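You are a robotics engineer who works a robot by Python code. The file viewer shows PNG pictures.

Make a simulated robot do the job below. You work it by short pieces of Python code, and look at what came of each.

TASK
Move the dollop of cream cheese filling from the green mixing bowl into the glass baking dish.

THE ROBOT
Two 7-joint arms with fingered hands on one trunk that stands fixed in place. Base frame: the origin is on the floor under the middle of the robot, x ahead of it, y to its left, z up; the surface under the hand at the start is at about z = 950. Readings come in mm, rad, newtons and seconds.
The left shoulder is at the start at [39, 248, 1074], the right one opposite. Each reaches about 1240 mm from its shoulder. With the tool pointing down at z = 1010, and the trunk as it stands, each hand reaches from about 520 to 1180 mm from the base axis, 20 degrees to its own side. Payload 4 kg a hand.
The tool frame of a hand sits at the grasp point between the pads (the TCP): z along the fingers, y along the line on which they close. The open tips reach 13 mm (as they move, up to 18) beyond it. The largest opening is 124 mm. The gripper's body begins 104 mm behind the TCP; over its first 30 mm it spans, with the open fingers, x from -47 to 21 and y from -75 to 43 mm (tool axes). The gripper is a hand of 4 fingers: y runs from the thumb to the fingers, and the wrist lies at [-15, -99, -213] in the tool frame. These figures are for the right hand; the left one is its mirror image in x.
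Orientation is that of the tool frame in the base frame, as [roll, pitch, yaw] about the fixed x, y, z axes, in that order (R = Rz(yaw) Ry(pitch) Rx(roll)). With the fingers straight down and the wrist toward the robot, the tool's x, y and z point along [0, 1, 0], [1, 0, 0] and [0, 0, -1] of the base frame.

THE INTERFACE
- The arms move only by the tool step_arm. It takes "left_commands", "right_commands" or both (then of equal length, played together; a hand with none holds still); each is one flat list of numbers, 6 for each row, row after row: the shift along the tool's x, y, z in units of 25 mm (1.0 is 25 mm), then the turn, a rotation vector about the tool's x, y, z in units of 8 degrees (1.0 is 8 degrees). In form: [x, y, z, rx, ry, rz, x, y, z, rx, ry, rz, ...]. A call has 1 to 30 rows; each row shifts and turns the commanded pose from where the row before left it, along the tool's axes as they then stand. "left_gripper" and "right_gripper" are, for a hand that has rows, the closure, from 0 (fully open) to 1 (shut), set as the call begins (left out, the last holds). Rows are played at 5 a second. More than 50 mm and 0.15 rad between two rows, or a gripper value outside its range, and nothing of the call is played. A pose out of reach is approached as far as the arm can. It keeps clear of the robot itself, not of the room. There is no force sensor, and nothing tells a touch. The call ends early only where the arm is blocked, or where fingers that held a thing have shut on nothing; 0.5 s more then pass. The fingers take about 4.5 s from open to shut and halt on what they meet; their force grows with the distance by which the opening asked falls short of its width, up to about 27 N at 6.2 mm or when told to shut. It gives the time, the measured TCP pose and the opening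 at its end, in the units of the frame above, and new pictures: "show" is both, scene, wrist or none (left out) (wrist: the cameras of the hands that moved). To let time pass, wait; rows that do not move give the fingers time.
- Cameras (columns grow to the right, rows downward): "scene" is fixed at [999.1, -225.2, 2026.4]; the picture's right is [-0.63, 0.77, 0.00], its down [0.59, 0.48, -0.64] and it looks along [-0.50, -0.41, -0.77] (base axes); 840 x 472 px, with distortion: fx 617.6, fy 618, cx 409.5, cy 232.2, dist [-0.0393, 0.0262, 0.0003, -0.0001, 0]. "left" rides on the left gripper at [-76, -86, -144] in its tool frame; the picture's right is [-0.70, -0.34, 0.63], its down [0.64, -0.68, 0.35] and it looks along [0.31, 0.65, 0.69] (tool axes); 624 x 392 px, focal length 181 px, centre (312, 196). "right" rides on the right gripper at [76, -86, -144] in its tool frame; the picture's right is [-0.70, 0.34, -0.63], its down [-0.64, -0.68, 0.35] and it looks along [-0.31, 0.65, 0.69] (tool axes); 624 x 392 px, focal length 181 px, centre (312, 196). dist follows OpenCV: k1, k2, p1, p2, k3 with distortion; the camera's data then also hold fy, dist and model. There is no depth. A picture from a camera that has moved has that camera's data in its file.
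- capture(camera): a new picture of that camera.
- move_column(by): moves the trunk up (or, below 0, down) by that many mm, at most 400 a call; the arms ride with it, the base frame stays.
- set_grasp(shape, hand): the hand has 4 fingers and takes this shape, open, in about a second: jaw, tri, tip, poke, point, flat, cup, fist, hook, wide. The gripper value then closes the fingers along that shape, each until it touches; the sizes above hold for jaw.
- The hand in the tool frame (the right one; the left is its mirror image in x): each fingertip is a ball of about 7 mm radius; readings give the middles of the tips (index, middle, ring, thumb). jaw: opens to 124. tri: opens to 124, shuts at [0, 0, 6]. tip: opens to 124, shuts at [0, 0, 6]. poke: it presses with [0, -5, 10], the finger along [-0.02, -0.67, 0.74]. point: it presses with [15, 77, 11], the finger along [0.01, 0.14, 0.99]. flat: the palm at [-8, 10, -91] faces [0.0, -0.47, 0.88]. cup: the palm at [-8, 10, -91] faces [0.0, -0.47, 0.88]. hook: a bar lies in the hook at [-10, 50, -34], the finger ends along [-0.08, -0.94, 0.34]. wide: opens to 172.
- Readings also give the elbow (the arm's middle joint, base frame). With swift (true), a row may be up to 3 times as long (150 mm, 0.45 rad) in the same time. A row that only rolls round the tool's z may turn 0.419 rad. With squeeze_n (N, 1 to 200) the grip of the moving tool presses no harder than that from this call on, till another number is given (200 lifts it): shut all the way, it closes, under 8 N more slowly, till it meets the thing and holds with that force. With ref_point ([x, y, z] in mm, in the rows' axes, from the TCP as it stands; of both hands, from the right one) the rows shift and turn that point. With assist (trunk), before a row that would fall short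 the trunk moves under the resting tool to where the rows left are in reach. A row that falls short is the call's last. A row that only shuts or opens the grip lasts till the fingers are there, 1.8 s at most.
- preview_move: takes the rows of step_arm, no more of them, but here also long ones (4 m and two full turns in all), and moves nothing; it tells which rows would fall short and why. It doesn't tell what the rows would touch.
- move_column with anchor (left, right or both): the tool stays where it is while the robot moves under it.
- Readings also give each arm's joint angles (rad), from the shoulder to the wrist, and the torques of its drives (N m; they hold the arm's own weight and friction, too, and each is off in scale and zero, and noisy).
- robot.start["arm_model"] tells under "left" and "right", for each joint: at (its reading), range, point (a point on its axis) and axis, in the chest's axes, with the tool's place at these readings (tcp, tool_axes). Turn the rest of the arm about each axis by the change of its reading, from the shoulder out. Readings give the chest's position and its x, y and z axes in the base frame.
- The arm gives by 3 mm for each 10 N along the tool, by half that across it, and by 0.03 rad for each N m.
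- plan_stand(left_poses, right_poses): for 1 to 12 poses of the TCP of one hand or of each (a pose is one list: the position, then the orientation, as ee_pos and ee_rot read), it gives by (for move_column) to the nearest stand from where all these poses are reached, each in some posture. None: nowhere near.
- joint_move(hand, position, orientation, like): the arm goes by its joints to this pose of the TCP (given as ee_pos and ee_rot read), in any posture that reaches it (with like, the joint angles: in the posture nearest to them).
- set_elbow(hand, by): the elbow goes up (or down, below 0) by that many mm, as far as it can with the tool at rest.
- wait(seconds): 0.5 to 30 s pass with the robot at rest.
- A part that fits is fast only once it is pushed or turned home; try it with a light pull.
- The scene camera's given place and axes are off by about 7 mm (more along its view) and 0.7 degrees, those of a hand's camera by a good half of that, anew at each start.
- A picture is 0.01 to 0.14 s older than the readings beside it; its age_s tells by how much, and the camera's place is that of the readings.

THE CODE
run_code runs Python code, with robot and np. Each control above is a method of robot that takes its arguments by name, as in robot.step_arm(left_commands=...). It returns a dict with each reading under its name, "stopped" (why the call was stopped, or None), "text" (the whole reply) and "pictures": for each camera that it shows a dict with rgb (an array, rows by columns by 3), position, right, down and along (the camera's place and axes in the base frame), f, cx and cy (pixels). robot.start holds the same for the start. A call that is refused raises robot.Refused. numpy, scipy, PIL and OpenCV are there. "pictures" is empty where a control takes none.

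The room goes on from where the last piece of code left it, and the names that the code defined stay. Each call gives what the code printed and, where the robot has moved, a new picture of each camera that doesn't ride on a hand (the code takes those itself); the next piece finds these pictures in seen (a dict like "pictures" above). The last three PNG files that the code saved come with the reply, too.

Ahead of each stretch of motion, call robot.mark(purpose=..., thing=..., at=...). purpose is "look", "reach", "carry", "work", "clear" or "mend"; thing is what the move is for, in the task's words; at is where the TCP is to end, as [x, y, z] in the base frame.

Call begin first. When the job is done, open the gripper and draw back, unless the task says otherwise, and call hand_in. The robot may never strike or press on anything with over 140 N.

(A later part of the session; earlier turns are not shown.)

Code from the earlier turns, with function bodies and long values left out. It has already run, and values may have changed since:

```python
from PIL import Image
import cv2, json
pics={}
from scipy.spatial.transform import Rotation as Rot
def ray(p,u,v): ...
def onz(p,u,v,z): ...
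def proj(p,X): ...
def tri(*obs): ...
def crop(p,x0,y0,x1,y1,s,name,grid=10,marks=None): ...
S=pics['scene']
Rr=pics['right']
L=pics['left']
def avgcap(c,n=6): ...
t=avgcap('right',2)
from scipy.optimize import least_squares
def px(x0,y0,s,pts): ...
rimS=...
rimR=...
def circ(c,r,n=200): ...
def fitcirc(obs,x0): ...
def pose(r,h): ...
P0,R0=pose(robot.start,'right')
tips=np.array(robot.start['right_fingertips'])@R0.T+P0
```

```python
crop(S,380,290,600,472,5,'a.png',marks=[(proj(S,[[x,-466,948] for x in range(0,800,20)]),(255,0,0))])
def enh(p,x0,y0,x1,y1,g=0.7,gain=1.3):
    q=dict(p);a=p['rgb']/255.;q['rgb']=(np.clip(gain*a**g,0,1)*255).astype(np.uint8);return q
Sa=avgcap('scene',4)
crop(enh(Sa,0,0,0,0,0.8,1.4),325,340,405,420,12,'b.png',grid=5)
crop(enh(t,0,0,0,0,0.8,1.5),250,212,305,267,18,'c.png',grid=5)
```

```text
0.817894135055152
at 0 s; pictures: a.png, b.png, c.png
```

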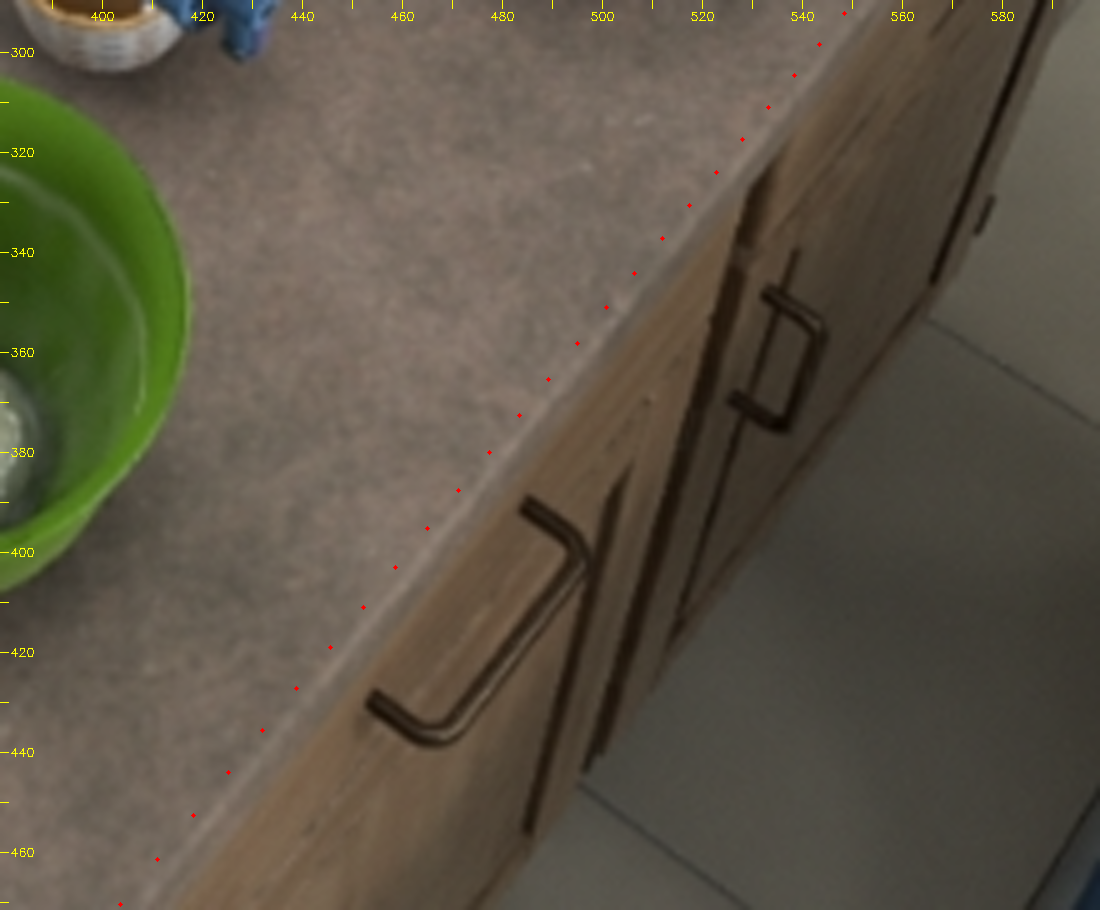

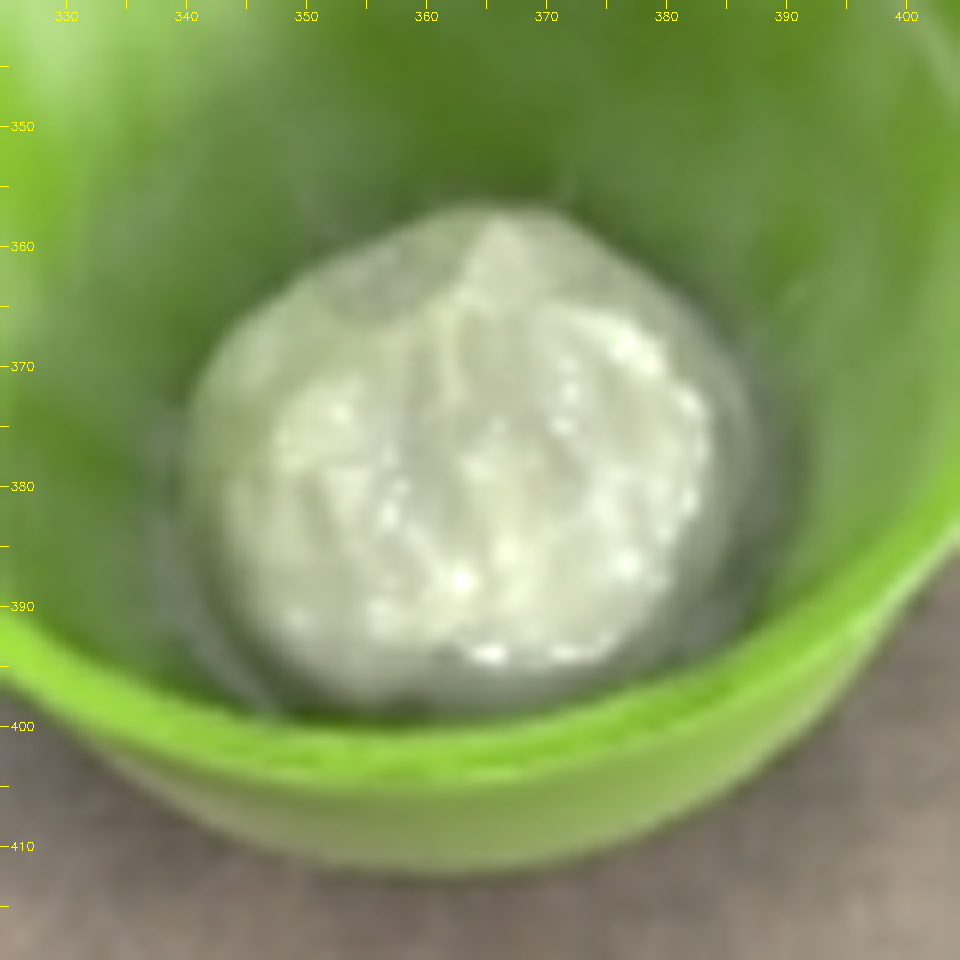

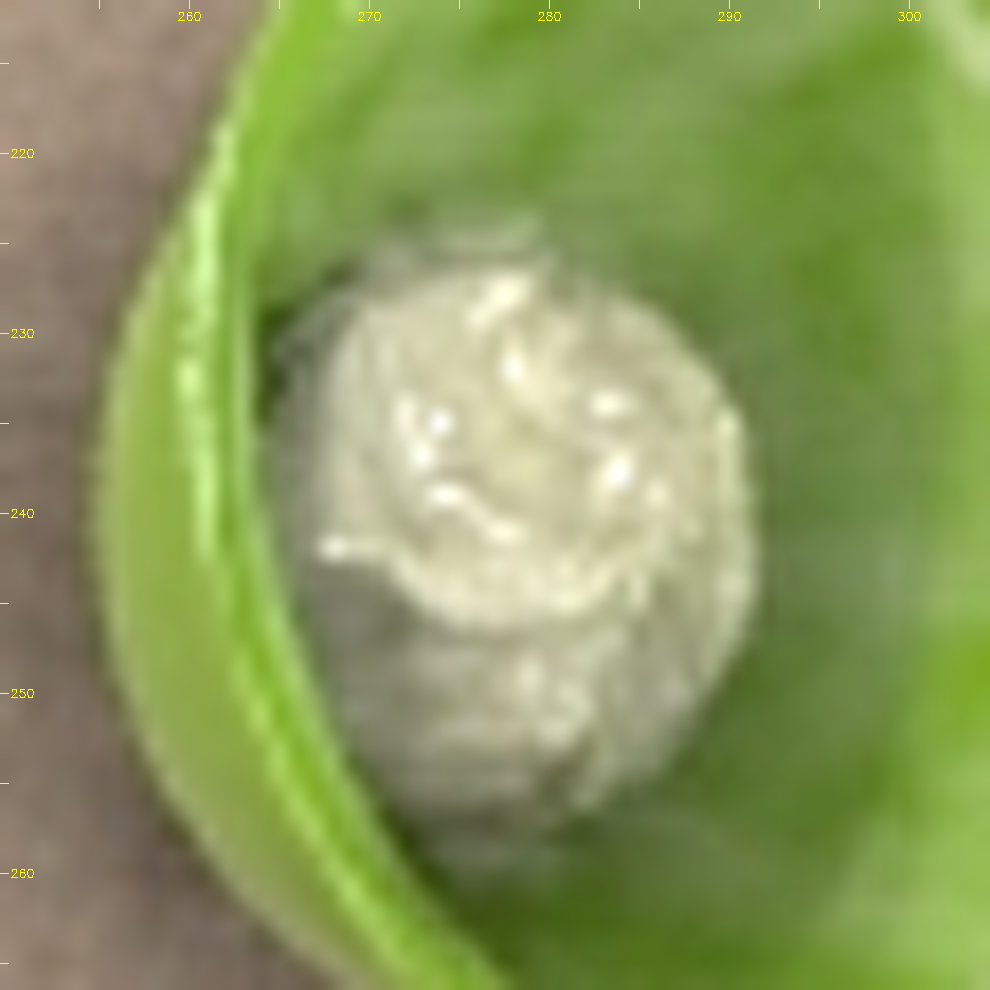

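```python
resS=px(280,270,7,[(237,660),(250,580),(285,500),(340,435),(420,388),(520,372),(620,362),(700,378),(790,430),(860,510),(898,600),(895,700),(255,770)])
resR=px(245,185,10,[(245,272),(300,228),(400,204),(480,218),(570,265),(650,350),(700,460),(716,570),(700,690),(650,790),(560,855),(450,882)])
print('residue',fitcirc([(S,resS),(Rr,resR)],[640,-630,1030,90]))
silS=px(325,340,12,[(110,762),(200,820),(320,862),(450,877),(600,855),(720,795),(820,715)])
silR=px(245,185,10,[(140,420),(112,480),(104,550),(112,630),(145,710),(200,780),(270,835)])
for p,pts,c in ((S,silS,[636,-634]),(Rr,silR,[635.1,-639.4])):
    print([ (z,round(float(np.mean([np.linalg.norm(onz(p,u,v,z)[:2]-c) for u,v in pts[2:5]])),1),round(float(np.min([np.linalg.norm(onz(p,u,v,z)[:2]-c) for u,v in pts])),1)) for z in range(950,1060,10)])
dS=px(325,340,12,[(185,470),(200,380),(250,312),(340,255),(450,207),(550,210),(630,260),(710,335),(748,420),(735,520),(690,610),(620,680),(500,705),(370,703),(280,660),(215,570)])
dR=px(250,212,18,[(480,265),(600,290),(690,345),(745,430),(760,560),(725,680),(660,770),(560,825),(440,820),(275,440),(310,350),(380,285)])
def ellres(x,obs):
    c=x[:3];s=np.array([x[3],x[3],x[4]]);out=[]
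    for p,pts,off in obs:
        for u,v in pts:
            o,d=ray(p,u,v);o=(o+off-c)/s;d=d/s;d/=np.linalg.norm(d)
            out.append((np.linalg.norm(o-d*(o@d))-1)*x[3])
    return np.array(out)
s=least_squares(ellres,[635,-636,965,42,25],args=([(S,dS,np.array([0,-2.5,0])),(Rr,dR,np.array([0,2.5,0]))],));print(s.x,s.fun.std())
for z in (955,965,975):
    for p,pts in ((S,dS),(Rr,dR)):
        P=np.array([onz(p,u,v,z)[:2] for u,v in pts]);s=least_squares(lambda x:np.linalg.norm(P-x[:2],axis=1)-x[2],[640,-630,100]);print(z,s.x,s.fun.std(),P.max(0)-P.min(0))
print('dough corner',tri((S,247,239),(Rr,365,341)),tri((S,274,283),(Rr,338,309)))
print('swirl',tri((S,295,238),(Rr,346,356)))
for z in (1000,1010,1020):
    print(z,[onz(S,u,v,z) for u,v in [(290,274),(380,224),(235,235),(260,270),(362,168),(394,200),(260,205),(305,185)]]); print('   ',[onz(Rr,u,v,z) for u,v in [(339,316),(309,390),(380,340)]])
print('spoon',onz(S,340,208,980),onz(S,315,218,980),onz(S,322,198,980),onz(S,295,210,990))
print('glass',onz(S,314,308,1030),onz(S,314,308,1040),onz(S,318,335,950))
print('cream',[onz(S,u,v,975) for u,v in [(295,238),(320,235),(345,220),(270,235),(290,268)]])
```

```text
residue (array([ 635.7, -638.5, 1018.4,   86.1]), np.float64(1.847964105727739))
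[(950, 67.2, 66.9), (960, 71.5, 71.3), (970, 75.8, 75.3), (980, 80.1, 78.8), (990, 84.4, 82.1), (1000, 88.7, 85.1), (1010, 93.0, 88.3), (1020, 97.4, 91.6), (1030, 101.8, 95.0), (1040, 106.2, 98.6), (1050, 110.5, 102.2)]
[(950, 67.1, 66.9), (960, 71.5, 71.2), (970, 75.8, 74.7), (980, 80.3, 77.7), (990, 84.7, 80.8), (1000, 89.1, 84.2), (1010, 93.6, 87.7), (1020, 98.1, 91.4), (1030, 102.6, 95.3), (1040, 107.1, 99.2), (1050, 111.6, 103.3)]
[ 635.  -637.7  953.6   43.9   17. ] 1.0971238919892168
955 [ 635.5 -634.5   43.9] 1.0037416668069818 [86.4 88.2]
955 [ 634.8 -640.2   44.6] 1.11694914154118 [88.7 88.7]
965 [ 638.9 -630.7   43.5] 0.9943731614233038 [85.6 87.4]
965 [ 630.1 -636.3   43.6] 1.0927465599259458 [86.8 86.7]
975 [ 642.3 -626.8   43.1] 0.9850046560396688 [84.8 86.5]
975 [ 625.5 -632.5   42.7] 1.0685439783107595 [84.9 84.8]
dough corner (array([  541. , -1077.5,   945.6]), [4.6, 4.6]) (array([ 581.5, -947.7,  928.5]), [1.9, 1.9])
swirl (array([ 477.1, -984. ,  959.8]), [3.9, 3.9])
1000 [array([ 573.3, -889.9, 1000. ]), array([ 353.7, -835.5, 1000. ]), array([  576.3, -1058.6,  1000. ]), array([ 605.6, -945.5, 1000. ]), array([ 247.9, -984.1, 1000. ]), array([ 279.2, -858. , 1000. ]), array([  482.3, -1082.9,  1000. ]), array([  373.5, -1049. ,  1000. ])]
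    [array([ 543.7, -887.9, 1000. ]), array([ 385.2, -846.9, 1000. ]), array([  551.7, -1084.4,  1000. ])]
1010 [array([ 577.4, -883.4, 1010. ]), array([ 360. , -829.5, 1010. ]), array([  580.4, -1050.5,  1010. ]), array([ 609.4, -938.5, 1010. ]), array([ 255.2, -976.7, 1010. ]), array([ 286.2, -851.9, 1010. ]), array([  487.4, -1074.5,  1010. ]), array([  379.6, -1041. ,  1010. ])]
    [array([ 540.7, -877.7, 1010. ]), array([ 386.1, -837.6, 1010. ]), array([  548.6, -1069.4,  1010. ])]
1020 [array([ 581.6, -877. , 1020. ]), array([ 366.2, -823.6, 1020. ]), array([  584.6, -1042.4,  1020. ]), array([ 613.3, -931.5, 1020. ]), array([ 262.5, -969.4, 1020. ]), array([ 293.3, -845.7, 1020. ]), array([  492.4, -1066.2,  1020. ]), array([  385.7, -1032.9,  1020. ])]
    [array([ 537.8, -867.4, 1020. ]), array([ 386.9, -828.4, 1020. ]), array([  545.4, -1054.5,  1020. ])]
spoon [ 362.5 -950.1  980. ] [ 420.4 -972.9  980. ] [  366.1 -1004.1   980. ] [  437.4 -1018.    990. ]
glass [ 612.6 -776.4 1030. ] [ 616.5 -770.8 1040. ] [ 622.1 -769.1  950. ]
cream [array([ 487.5, -969.1,  975. ]), array([ 446.4, -932.3,  975. ]), array([ 379. , -919.5,  975. ]), array([  516.7, -1018.5,   975. ]), array([ 552. , -917.6,  975. ])]
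at 0 s; pictures: none, as the robot has not moved
```

```python
def Rdown(yaw,lean=0):
    # yaw: heading of tool y from base x (deg); lean: about tool x
    return Rot.from_euler('z',yaw,degrees=True).as_matrix()@np.array([[0,1,0],[1,0,0],[0,0,-1.]]).T@Rot.from_euler('x',lean,degrees=True).as_matrix()
def rows_from(poses,P,R):
    out=[]
    for p,r in poses:
        out+=list(R.T@(p-P)/25)+list(np.degrees(Rot.from_matrix(R.T@r).as_rotvec())/8)
        P,R=p,r
    return [float(x) for x in out]
def path(P,R,ctrl,R1,n,ease=True):
    # Bezier through control points, eased
    C=[np.array(P,float)]+[np.array(c,float) for c in ctrl]
    def bez(t):
        q=list(C)
        while len(q)>1:q=[a*(1-t)+b*t for a,b in zip(q,q[1:])]
        return q[0]
    T=np.linspace(0,1,400);B=np.array([bez(t) for t in T]);d=np.r_[0,np.cumsum(np.linalg.norm(np.diff(B,axis=0),axis=1))]+T*1e-6
    rv=Rot.from_matrix(R.T@R1).as_rotvec();out=[]
    for i in range(1,n+1):
        s=i/n
        if ease:s=.5-.5*np.cos(np.pi*s)
        out.append((bez(np.interp(s*d[-1],d,T)),R@Rot.from_rotvec(rv*s).as_matrix()))
    return out
cmd=[P0.copy(),R0.copy()]
log=[]
def report(r):
    for k in ['stopped','clock','right_ee_pos','right_ee_rot','right_opening','right_fingertips','right_joint angles','right_joint torques','right_elbow']: print(k,r.get(k))
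def go(poses,**kw):
    r=robot.step_arm(right_commands=rows_from(poses,*cmd),show='both',**kw)
    cmd[0],cmd[1]=poses[-1];log.append(r);report(r);print('err',pose(r,'right')[0]-cmd[0]);return r
Rg=Rdown(-15)
pl=[(np.array(p,float),Rg) for p in [(600,-610,1140),(635,-637,1080),(635,-637,968),(635,-637,1120),(500,-950,1120),(500,-950,990),(500,-950,1150)]]
print(robot.preview_move(right_commands=rows_from(pl,*cmd))['text'])
```

```text
every row is in reach
right fingertips at the last pose, as now bent (base frame): [[567.0, -958.0, 1147.0], [563.0, -975.0, 1147.0], [559.0, -991.0, 1152.0], [432.0, -930.0, 1151.0]]
at 0 s; pictures: scene
```

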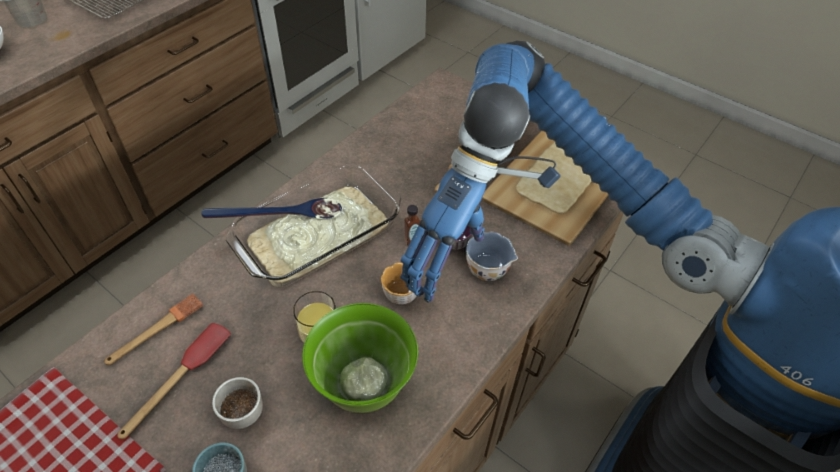

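```python
robot.mark(purpose='reach',thing='dollop of cream cheese filling',at=[635,-637,968])
r1=go(path(*cmd,[(570,-588,1200),(603,-612,1135)],Rdown(-12),10),right_gripper=0.14)
W1=avgcap('right',3);S1=r1['pictures']['scene']
Image.fromarray(W1['rgb']).resize((1248,784),Image.LANCZOS).save('a.png')
u,v=proj(W1,[635,-637,965])[0].astype(int);print(u,v)
crop(enh(W1,0,0,0,0,.85,1.4),u-50,v-50,u+50,v+50,10,'b.png',grid=5)
```

```text
stopped None
clock 3.3
right_ee_pos [602.6, -609.4, 1136.8]
right_ee_rot [3.139, -0.002, 1.363]
right_opening 108.3
right_fingertips [[7.6, 59.7, 4.5], [-9.1, 60.5, 4.5], [-25.8, 61.0, 0.1], [0.5, -60.9, 4.0]]
right_joint angles [0.29, 1.876, 0.192, 1.902, 1.613, -1.241, 0.613]
right_joint torques [16.36, 40.35, 13.42, -6.89, -0.2, 0.12, 0.54]
right_elbow [48.8, -743.4, 1237.6]
err [-0.4  2.6  1.8]
2.2696913701377985
261 243
at 3 s; pictures: scene, a.png, b.png
```

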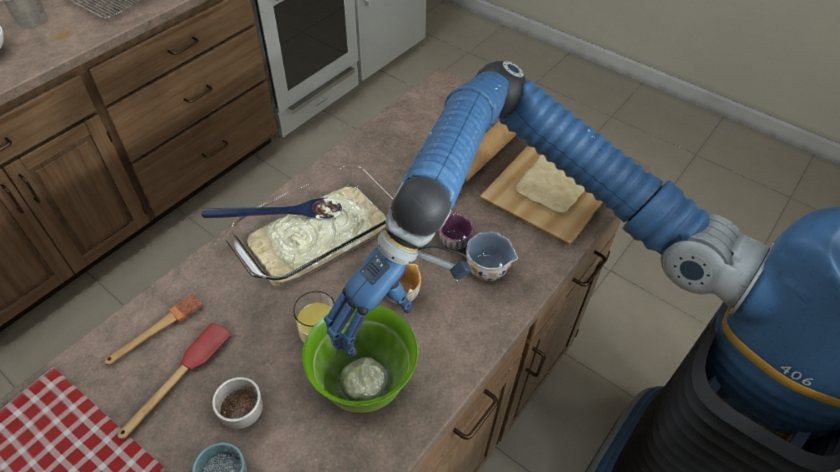

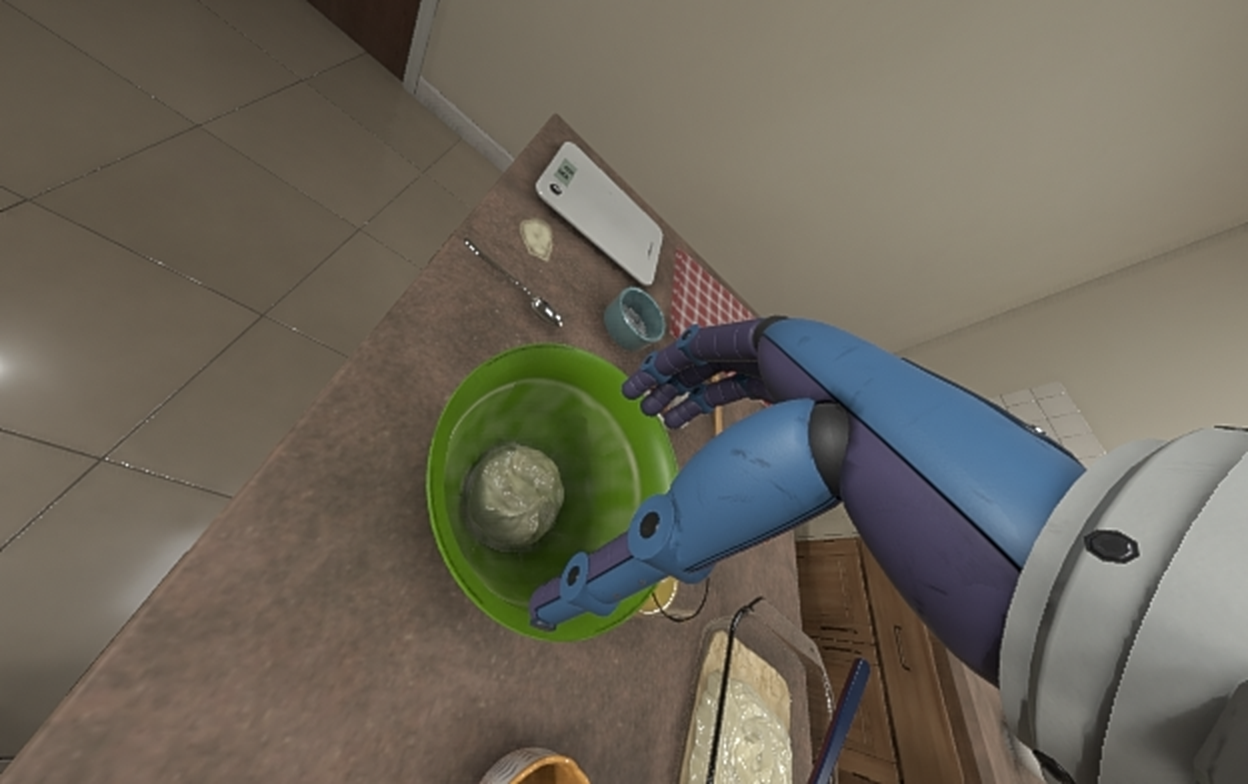

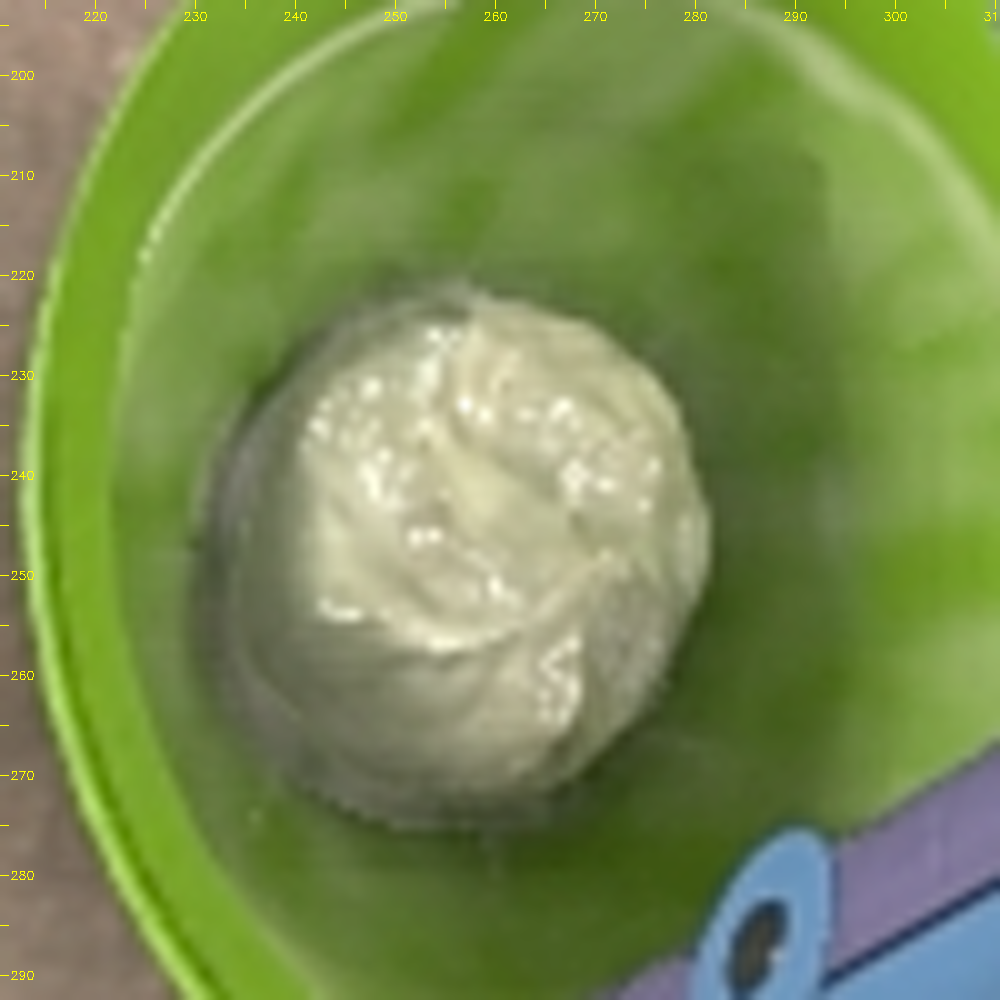

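```python
def green_outline(p,box):
    a=cv2.resize(p['rgb'],None,fx=4,fy=4,interpolation=cv2.INTER_CUBIC).astype(float)
    m=((a[...,1]-a[...,2])>38)&(a[...,1]>a[...,0]+8)
    x0,y0,x1,y1=[4*b for b in box];mm=np.zeros(m.shape,np.uint8);mm[y0:y1,x0:x1]=m[y0:y1,x0:x1]
    mm=cv2.morphologyEx(mm,cv2.MORPH_OPEN,np.ones((5,5),np.uint8))
    pts=cv2.findNonZero(mm);h=cv2.convexHull(pts)[:,0]
    return (h+.5)/4-.5
rimW1=green_outline(W1,(200,160,350,330))
def fit2(p,pts,z):
    P=np.array([onz(p,u,v,z)[:2] for u,v in pts]);s=least_squares(lambda x:np.linalg.norm(P-x[:2],axis=1)-x[2],[640,-630,100],loss='soft_l1');return s.x,round(s.fun.std(),2),P.max(0)-P.min(0)
for z in (1050,1055,1060,1065): print(z,fit2(W1,rimW1,z)[:2],fit2(Rr,rimR,z)[0],fit2(S,rimS,z)[0])
dW1=px(211,193,10,[(470,297),(590,322),(665,390),(700,480),(711,550),(680,650),(625,735),(560,790),(470,822),(380,812),(290,750),(240,660),(228,570),(248,470),(305,380),(380,325)])
for z in (950,955,960,965,970,975): print(z,fit2(W1,dW1,z),fit2(Rr,dR,z)[0],fit2(S,dS,z)[0])
print('ridge end',tri((W1,243,253),(Rr,268,241.7)))
print('ridge low',tri((W1,255,257.5),(Rr,277,246.3)))
print('hl',tri((W1,255,226),(Rr,277.5,227.5)))
print('stain',tri((W1,268,119),(Rr,295.5,156.5),(L,568,40)))
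print('corner',tri((W1,277.5,56.5),(Rr,308.3,112.8),(L,425,52)))
print('spoon',tri((W1,431.5,329.5),(Rr,398,337),(S,201,213)))
print(W1['position'],r1['pictures']['right']['position'])
crop(W1,200,160,350,330,6,'a.png',marks=[(rimW1,(255,0,0)),(proj(W1,circ([635,-637,955],44,30)),(255,0,255))])
crop(enh(W1,0,0,0,0,.85,1.2),320,280,450,392,8,'b.png')
```

```text
1050 (array([ 637.7, -645.1,  107.9]), np.float64(0.28)) [ 640.5 -644.   105.6] [ 632.5 -637.9  102.4]
1055 (array([ 635.4, -642.3,  105.5]), np.float64(0.28)) [ 637.5 -641.5  104.2] [ 634.4 -635.7  101.8]
1060 (array([ 633.2, -639.6,  103.2]), np.float64(0.27)) [ 634.5 -639.   102.8] [ 636.3 -633.6  101.3]
1065 (array([ 630.9, -636.8,  100.9]), np.float64(0.26)) [ 631.5 -636.5  101.3] [ 638.1 -631.5  100.8]
950 (array([ 633.2, -640.8,   47.5]), np.float64(1.29), array([97.7, 91.7])) [ 637.1 -642.1   45.2] [ 633.7 -636.5   44.2]
955 (array([ 631.7, -639. ,   46.8]), np.float64(1.27), array([96.2, 90.3])) [ 634.8 -640.1   44.7] [ 635.4 -634.6   44. ]
960 (array([ 630.2, -637.1,   46. ]), np.float64(1.25), array([94.7, 88.9])) [ 632.5 -638.2   44.2] [ 637.1 -632.7   43.8]
965 (array([ 628.7, -635.3,   45.3]), np.float64(1.23), array([93.2, 87.5])) [ 630.2 -636.2   43.7] [ 638.8 -630.8   43.6]
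970 (array([ 627.2, -633.4,   44.6]), np.float64(1.21), array([91.8, 86.1])) [ 627.8 -634.3   43.2] [ 640.5 -628.9   43.4]
975 (array([ 625.7, -631.5,   43.9]), np.float64(1.19), array([90.3, 84.8])) [ 625.5 -632.4   42.7] [ 642.2 -627.    43.2]
ridge end (array([ 607. , -608.1,  974.6]), [0.7, 0.7])
ridge low (array([ 601.3, -624.4,  997.8]), [2.1, 2.1])
hl (array([ 658.4, -611.9,  970.1]), [0.2, 0.2])
stain (array([ 955.2, -540.7,  943.3]), [1.7, 2.8, 1.9])
corner (array([1253.2, -466.6,  939.4]), [2.7, 1.9, 4.5])
spoon (array([  586.4, -1153. ,  1019.7]), [3.9, 0.9, 4.2])
[ 533.9 -517.7 1281.2] [ 533.9 -517.7 1281.2]
at 3 s; pictures: a.png, b.png
```

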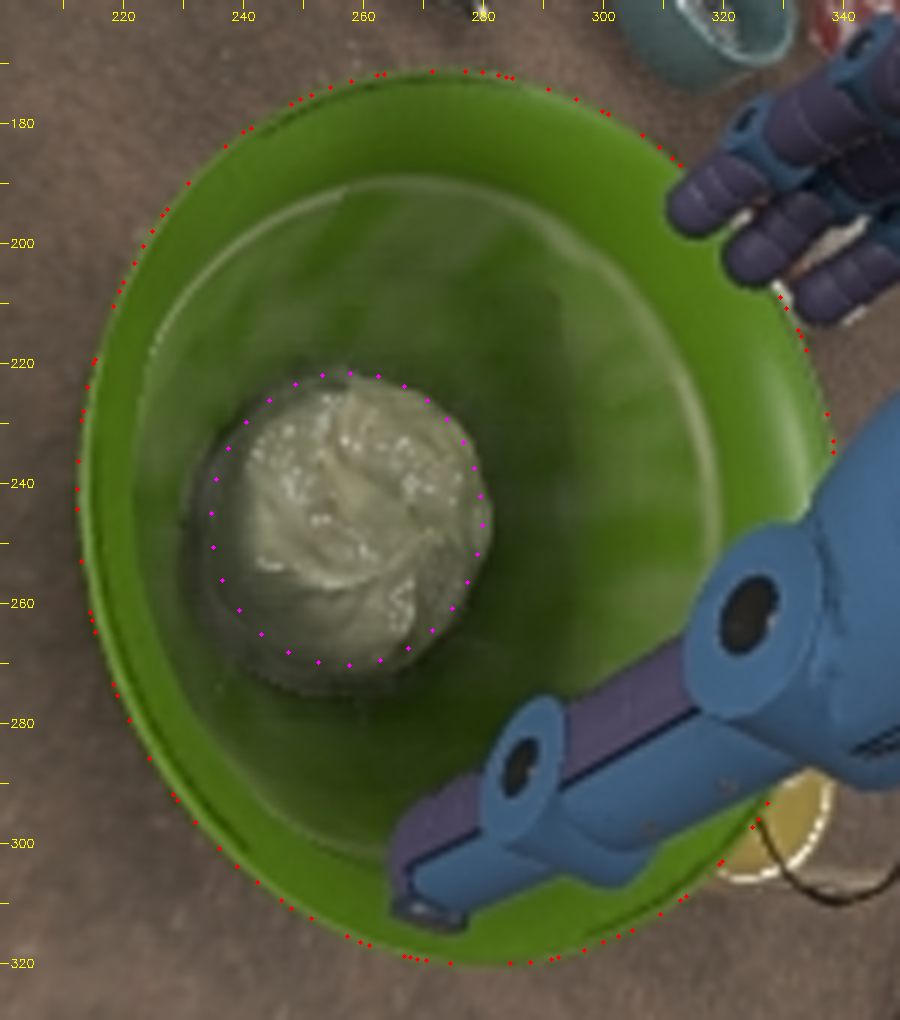

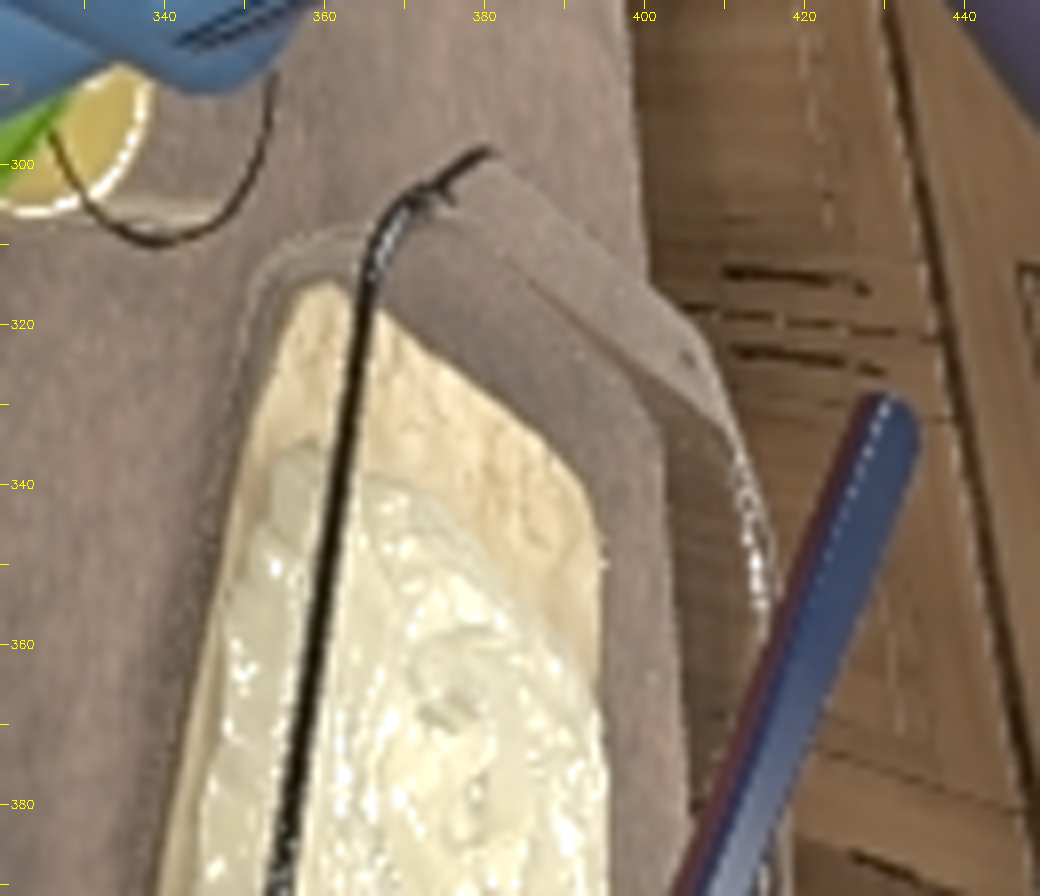

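```python
P1,R1=pose(r1,'right')
def totool(p,P,R):
    q=dict(p);q['position']=R.T@(p['position']-P)
    for k in('right','down','along'):q[k]=R.T@p[k]
    return q
T1=totool(W1,P1,R1);T0=totool(Rr,P0,R0)
def onx(p,u,v,x):
    o,d=ray(p,u,v);return o+d*(x-o[0])/d[0]
for x in (14,16,18):
    print(x,'now PIP',onx(T1,343.5,167,x),'DIP',onx(T1,324,179.5,x),' open PIP',onx(T0,343.3,166.5,x),'DIP',onx(T0,325.3,177.5,x))
tips1=np.array(r1['right_fingertips'])@R1.T+P1
crop(S1,310,230,440,370,8,'a.png',marks=[(proj(S1,tips1),(255,0,0))])
crop(W1,250,140,440,330,6,'b.png',marks=[(proj(W1,tips1),(255,0,0))])
```

```text
14 now PIP [ 14.   65.4 -47. ] DIP [ 14.   63.6 -18.5]  open PIP [ 14.   67.8 -44.8] DIP [ 14.   67.8 -17.4]
16 now PIP [ 16.   60.5 -50.2] DIP [ 16.   58.7 -22.5]  open PIP [ 16.   62.9 -48. ] DIP [ 16.   62.8 -21.4]
18 now PIP [ 18.   55.7 -53.3] DIP [ 18.   53.9 -26.6]  open PIP [ 18.   58.  -51.1] DIP [ 18.   57.9 -25.5]
at 3 s; pictures: a.png, b.png
```

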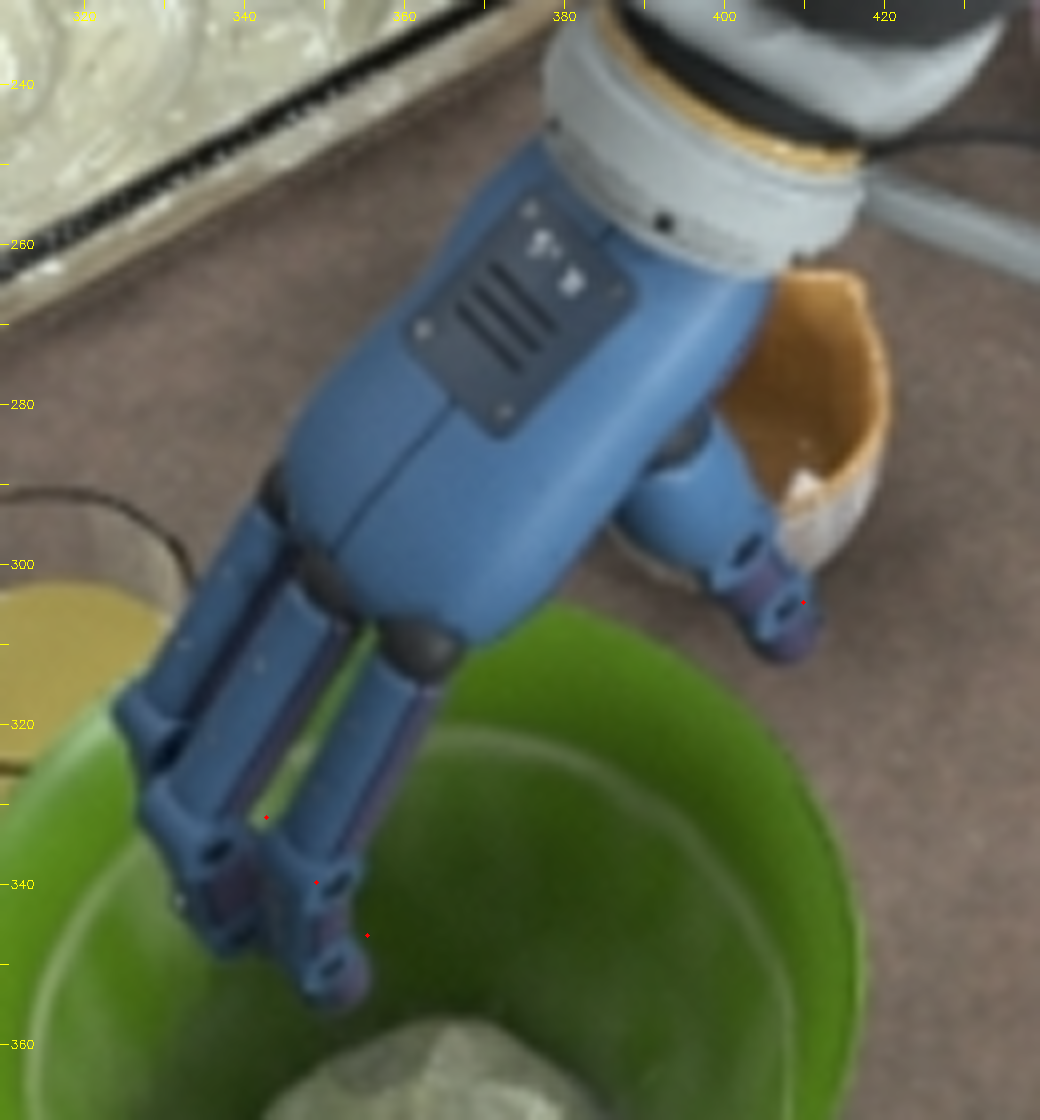

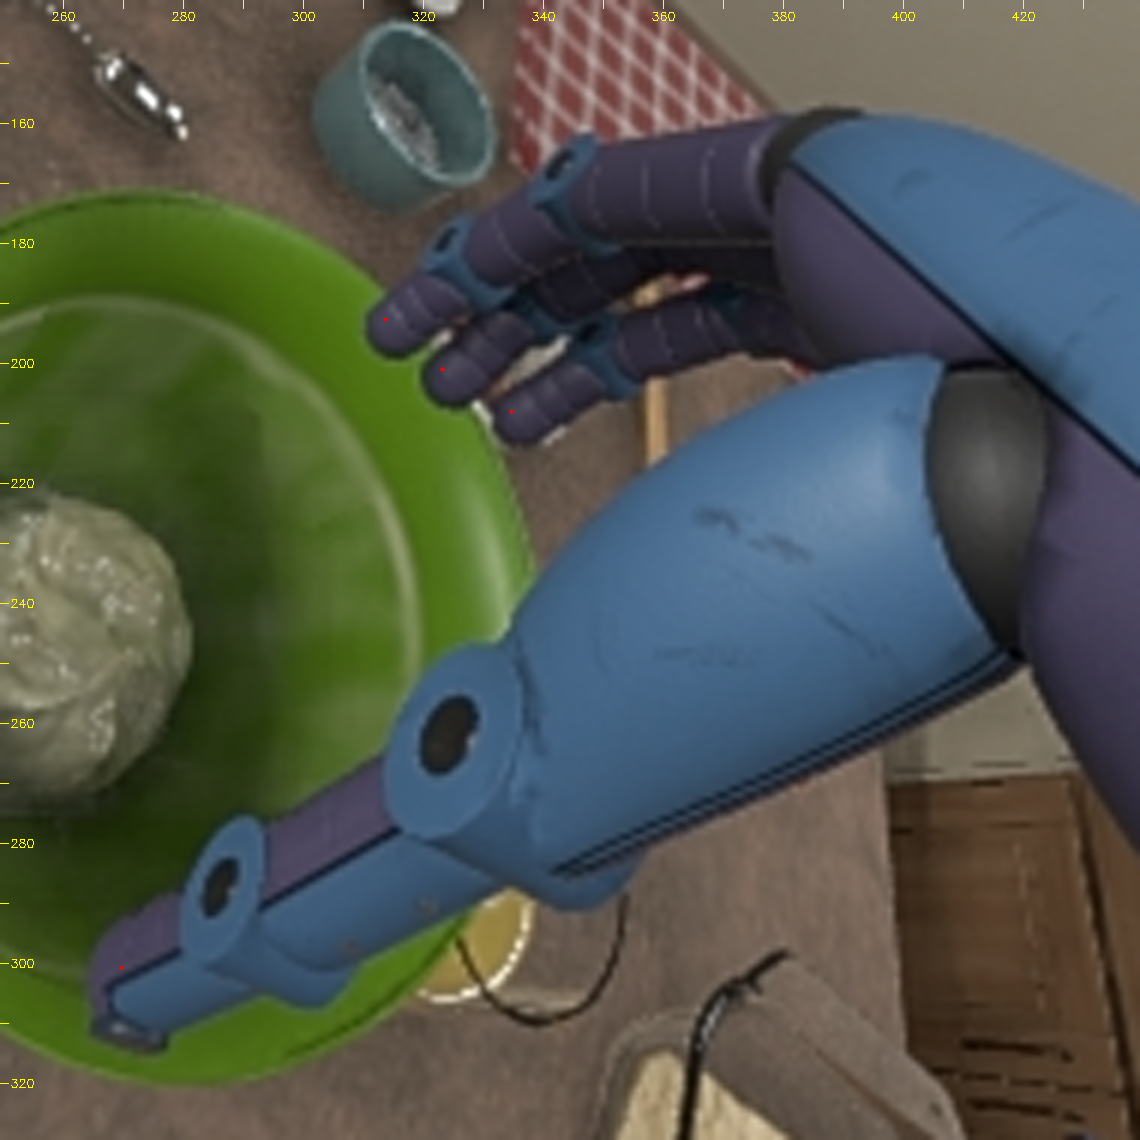

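```python
Rg=Rdown(-15)
c=np.array([632.5,-636.5,0])+Rg@np.array([4,0,0])
print(c)
r2=go(path(*cmd,[(c[0]-6,c[1]+4,1090),(c[0],c[1],1070),(c[0],c[1],1018)],Rg,9),right_gripper=0.17)
W2=avgcap('right',3);S2=r2['pictures']['scene'];P2,R2=pose(r2,'right')
tips2=np.array(r2['right_fingertips'])@R2.T+P2
Image.fromarray(W2['rgb']).resize((1248,784),Image.LANCZOS).save('a.png')
crop(enh(W2,0,0,0,0,.85,1.4),190,170,360,340,6,'b.png',grid=10,marks=[(proj(W2,tips2),(255,0,0)),(proj(W2,circ([632,-638,955],45,30)),(255,0,255))])
crop(enh(S2,0,0,0,0,.85,1.2),295,280,435,420,7,'c.png',marks=[(proj(S2,tips2),(255,0,0))])
```

```text
[ 633.5 -632.6    0. ]
stopped None
clock 5.5
right_ee_pos [632.3, -629.1, 1021.0]
right_ee_rot [-3.137, 0.001, 1.316]
right_opening 102.6
right_fingertips [[8.1, 58.5, 5.4], [-8.7, 58.7, 5.0], [-25.6, 60.4, 0.0], [0.1, -59.1, 3.6]]
right_joint angles [0.197, 1.799, 0.105, 1.925, 1.44, -1.127, 0.703]
right_joint torques [17.98, 41.46, 14.32, -5.19, -0.21, 0.17, 0.53]
right_elbow [66.6, -755.2, 1197.3]
err [-1.2  3.5  3. ]
1.707234977324263
at 6 s; pictures: scene, a.png, b.png, c.png
```

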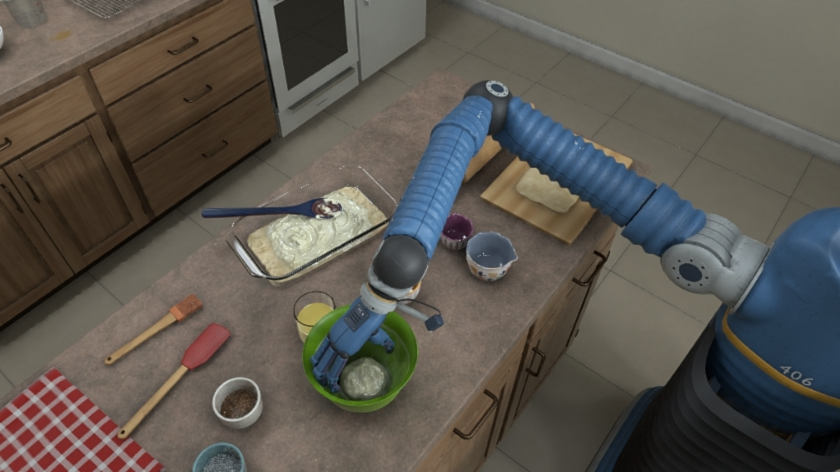

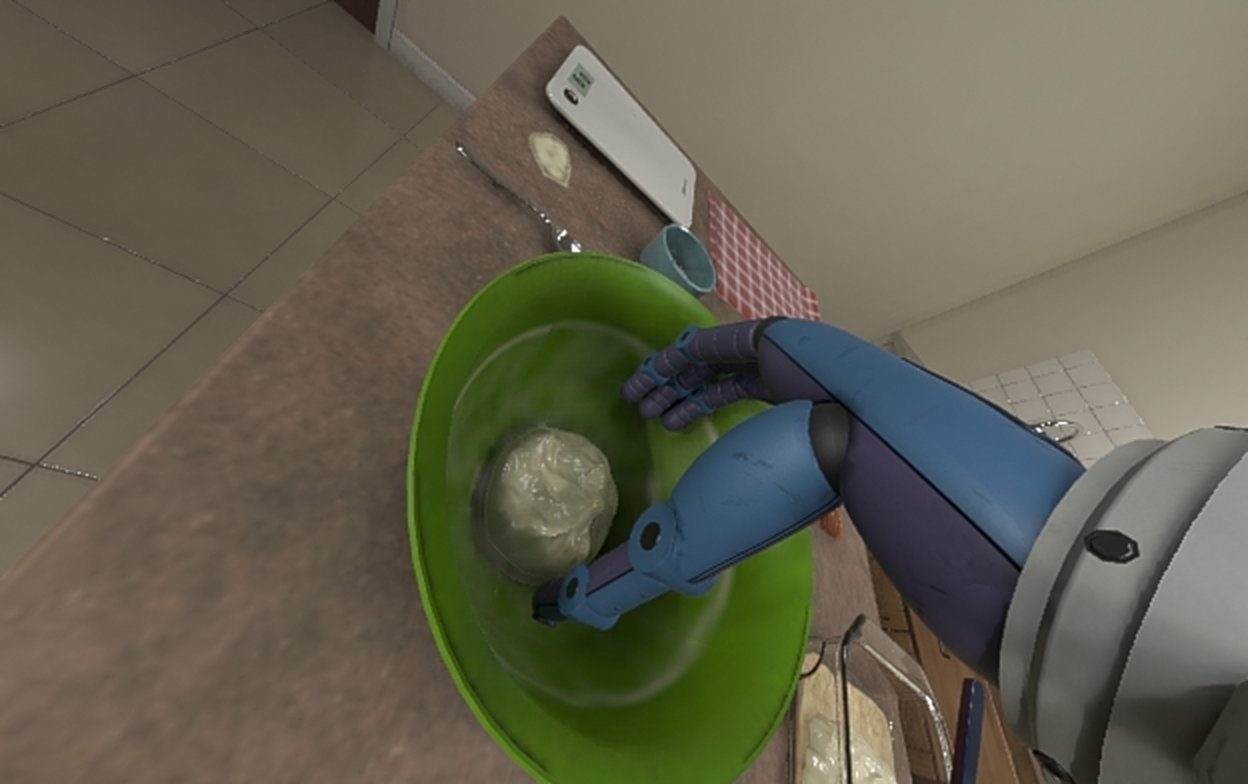

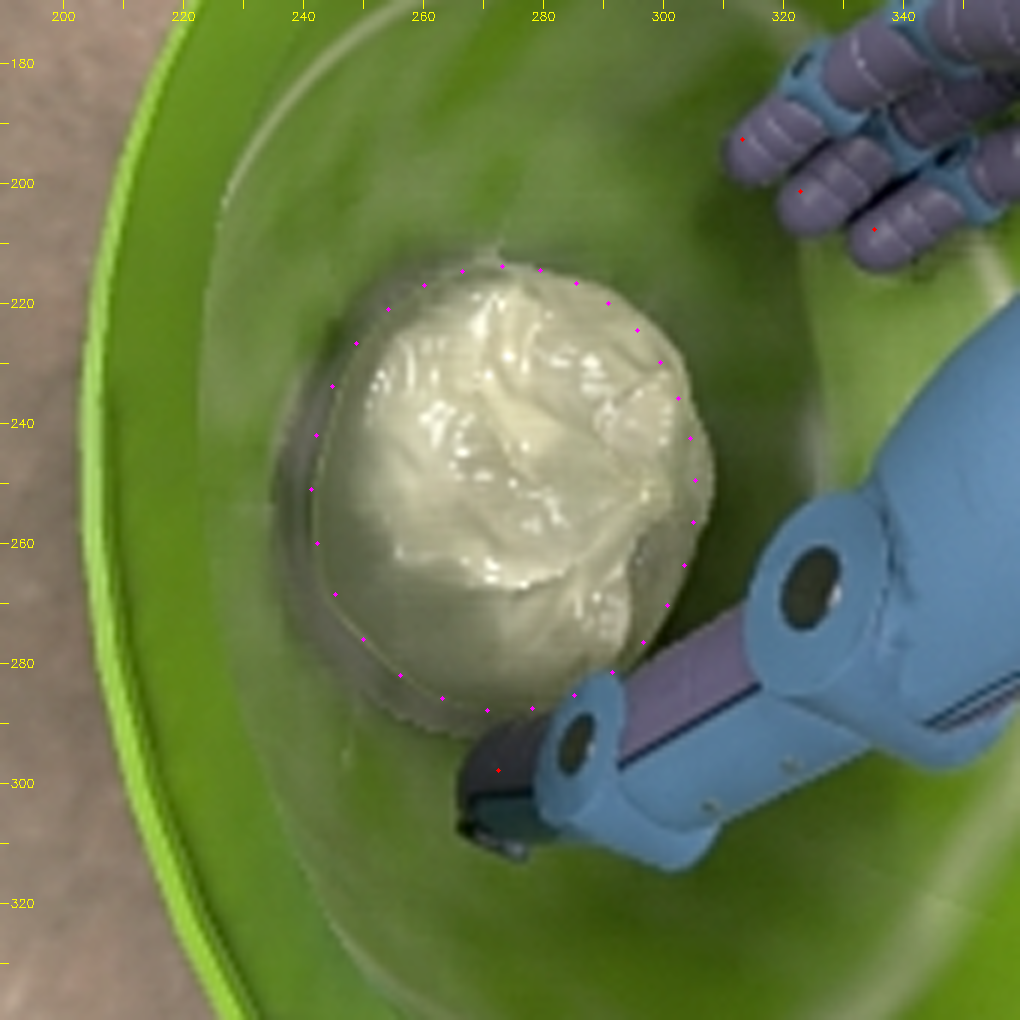

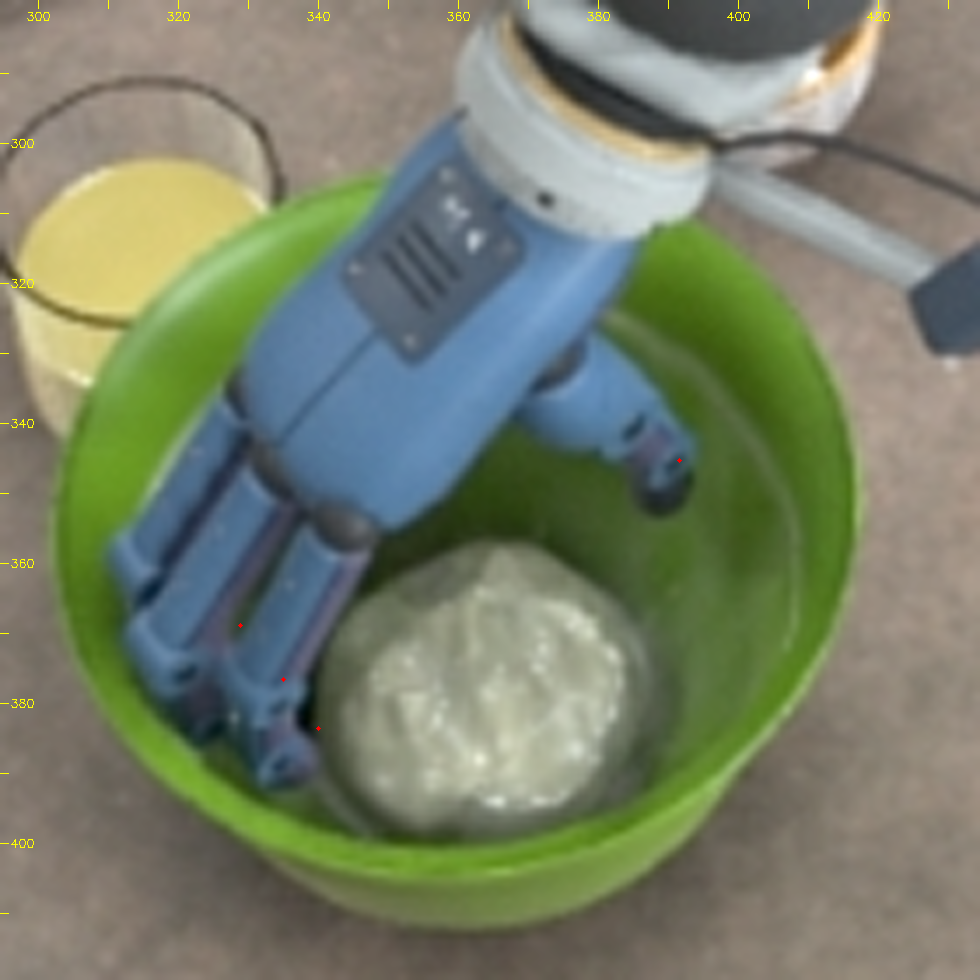

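```python
crop(W2,215,0,365,135,7,'a.png');crop(W1,220,45,345,180,7,'b.png')
rimW2=green_outline(W2,(190,110,420,392));rimW2=rimW2[rimW2[:,1]<388]
for z in (1058,1061,1064,1067): print(z,fit2(W2,rimW2,z)[:2],fit2(W1,rimW1,z)[0])
def topview(p,z,c=(632,-637),h=65,s=5):
    xs=np.arange(-h,h,1/s);X,Y=np.meshgrid(xs,xs)
    uv=proj(p,np.c_[c[0]+X.ravel(),c[1]-Y.ravel(),np.full(X.size,z)]).astype(np.float32).reshape(*X.shape,2)
    im=cv2.remap(enh(p,0,0,0,0,.8,1.4)['rgb'],uv[...,0],uv[...,1],cv2.INTER_CUBIC).copy()
    cv2.circle(im,(h*s,h*s),2,(255,0,0),-1)
    return im
Image.fromarray(np.vstack([np.hstack([topview(Sa,955),topview(t,955)]),np.hstack([topview(W1,955),topview(W2,955)])])).save('c.png')
```

```text
1058 (array([ 634.7, -644.9,  108.6]), np.float64(1.11)) [ 634.1 -640.7  104.1]
1061 (array([ 632.8, -641.8,  105.6]), np.float64(1.08)) [ 632.7 -639.   102.7]
1064 (array([ 631. , -638.7,  102.5]), np.float64(1.05)) [ 631.4 -637.3  101.3]
1067 (array([ 629.1, -635.6,   99.5]), np.float64(1.01)) [ 630.  -635.7   99.9]
at 6 s; pictures: a.png, b.png, c.png
```

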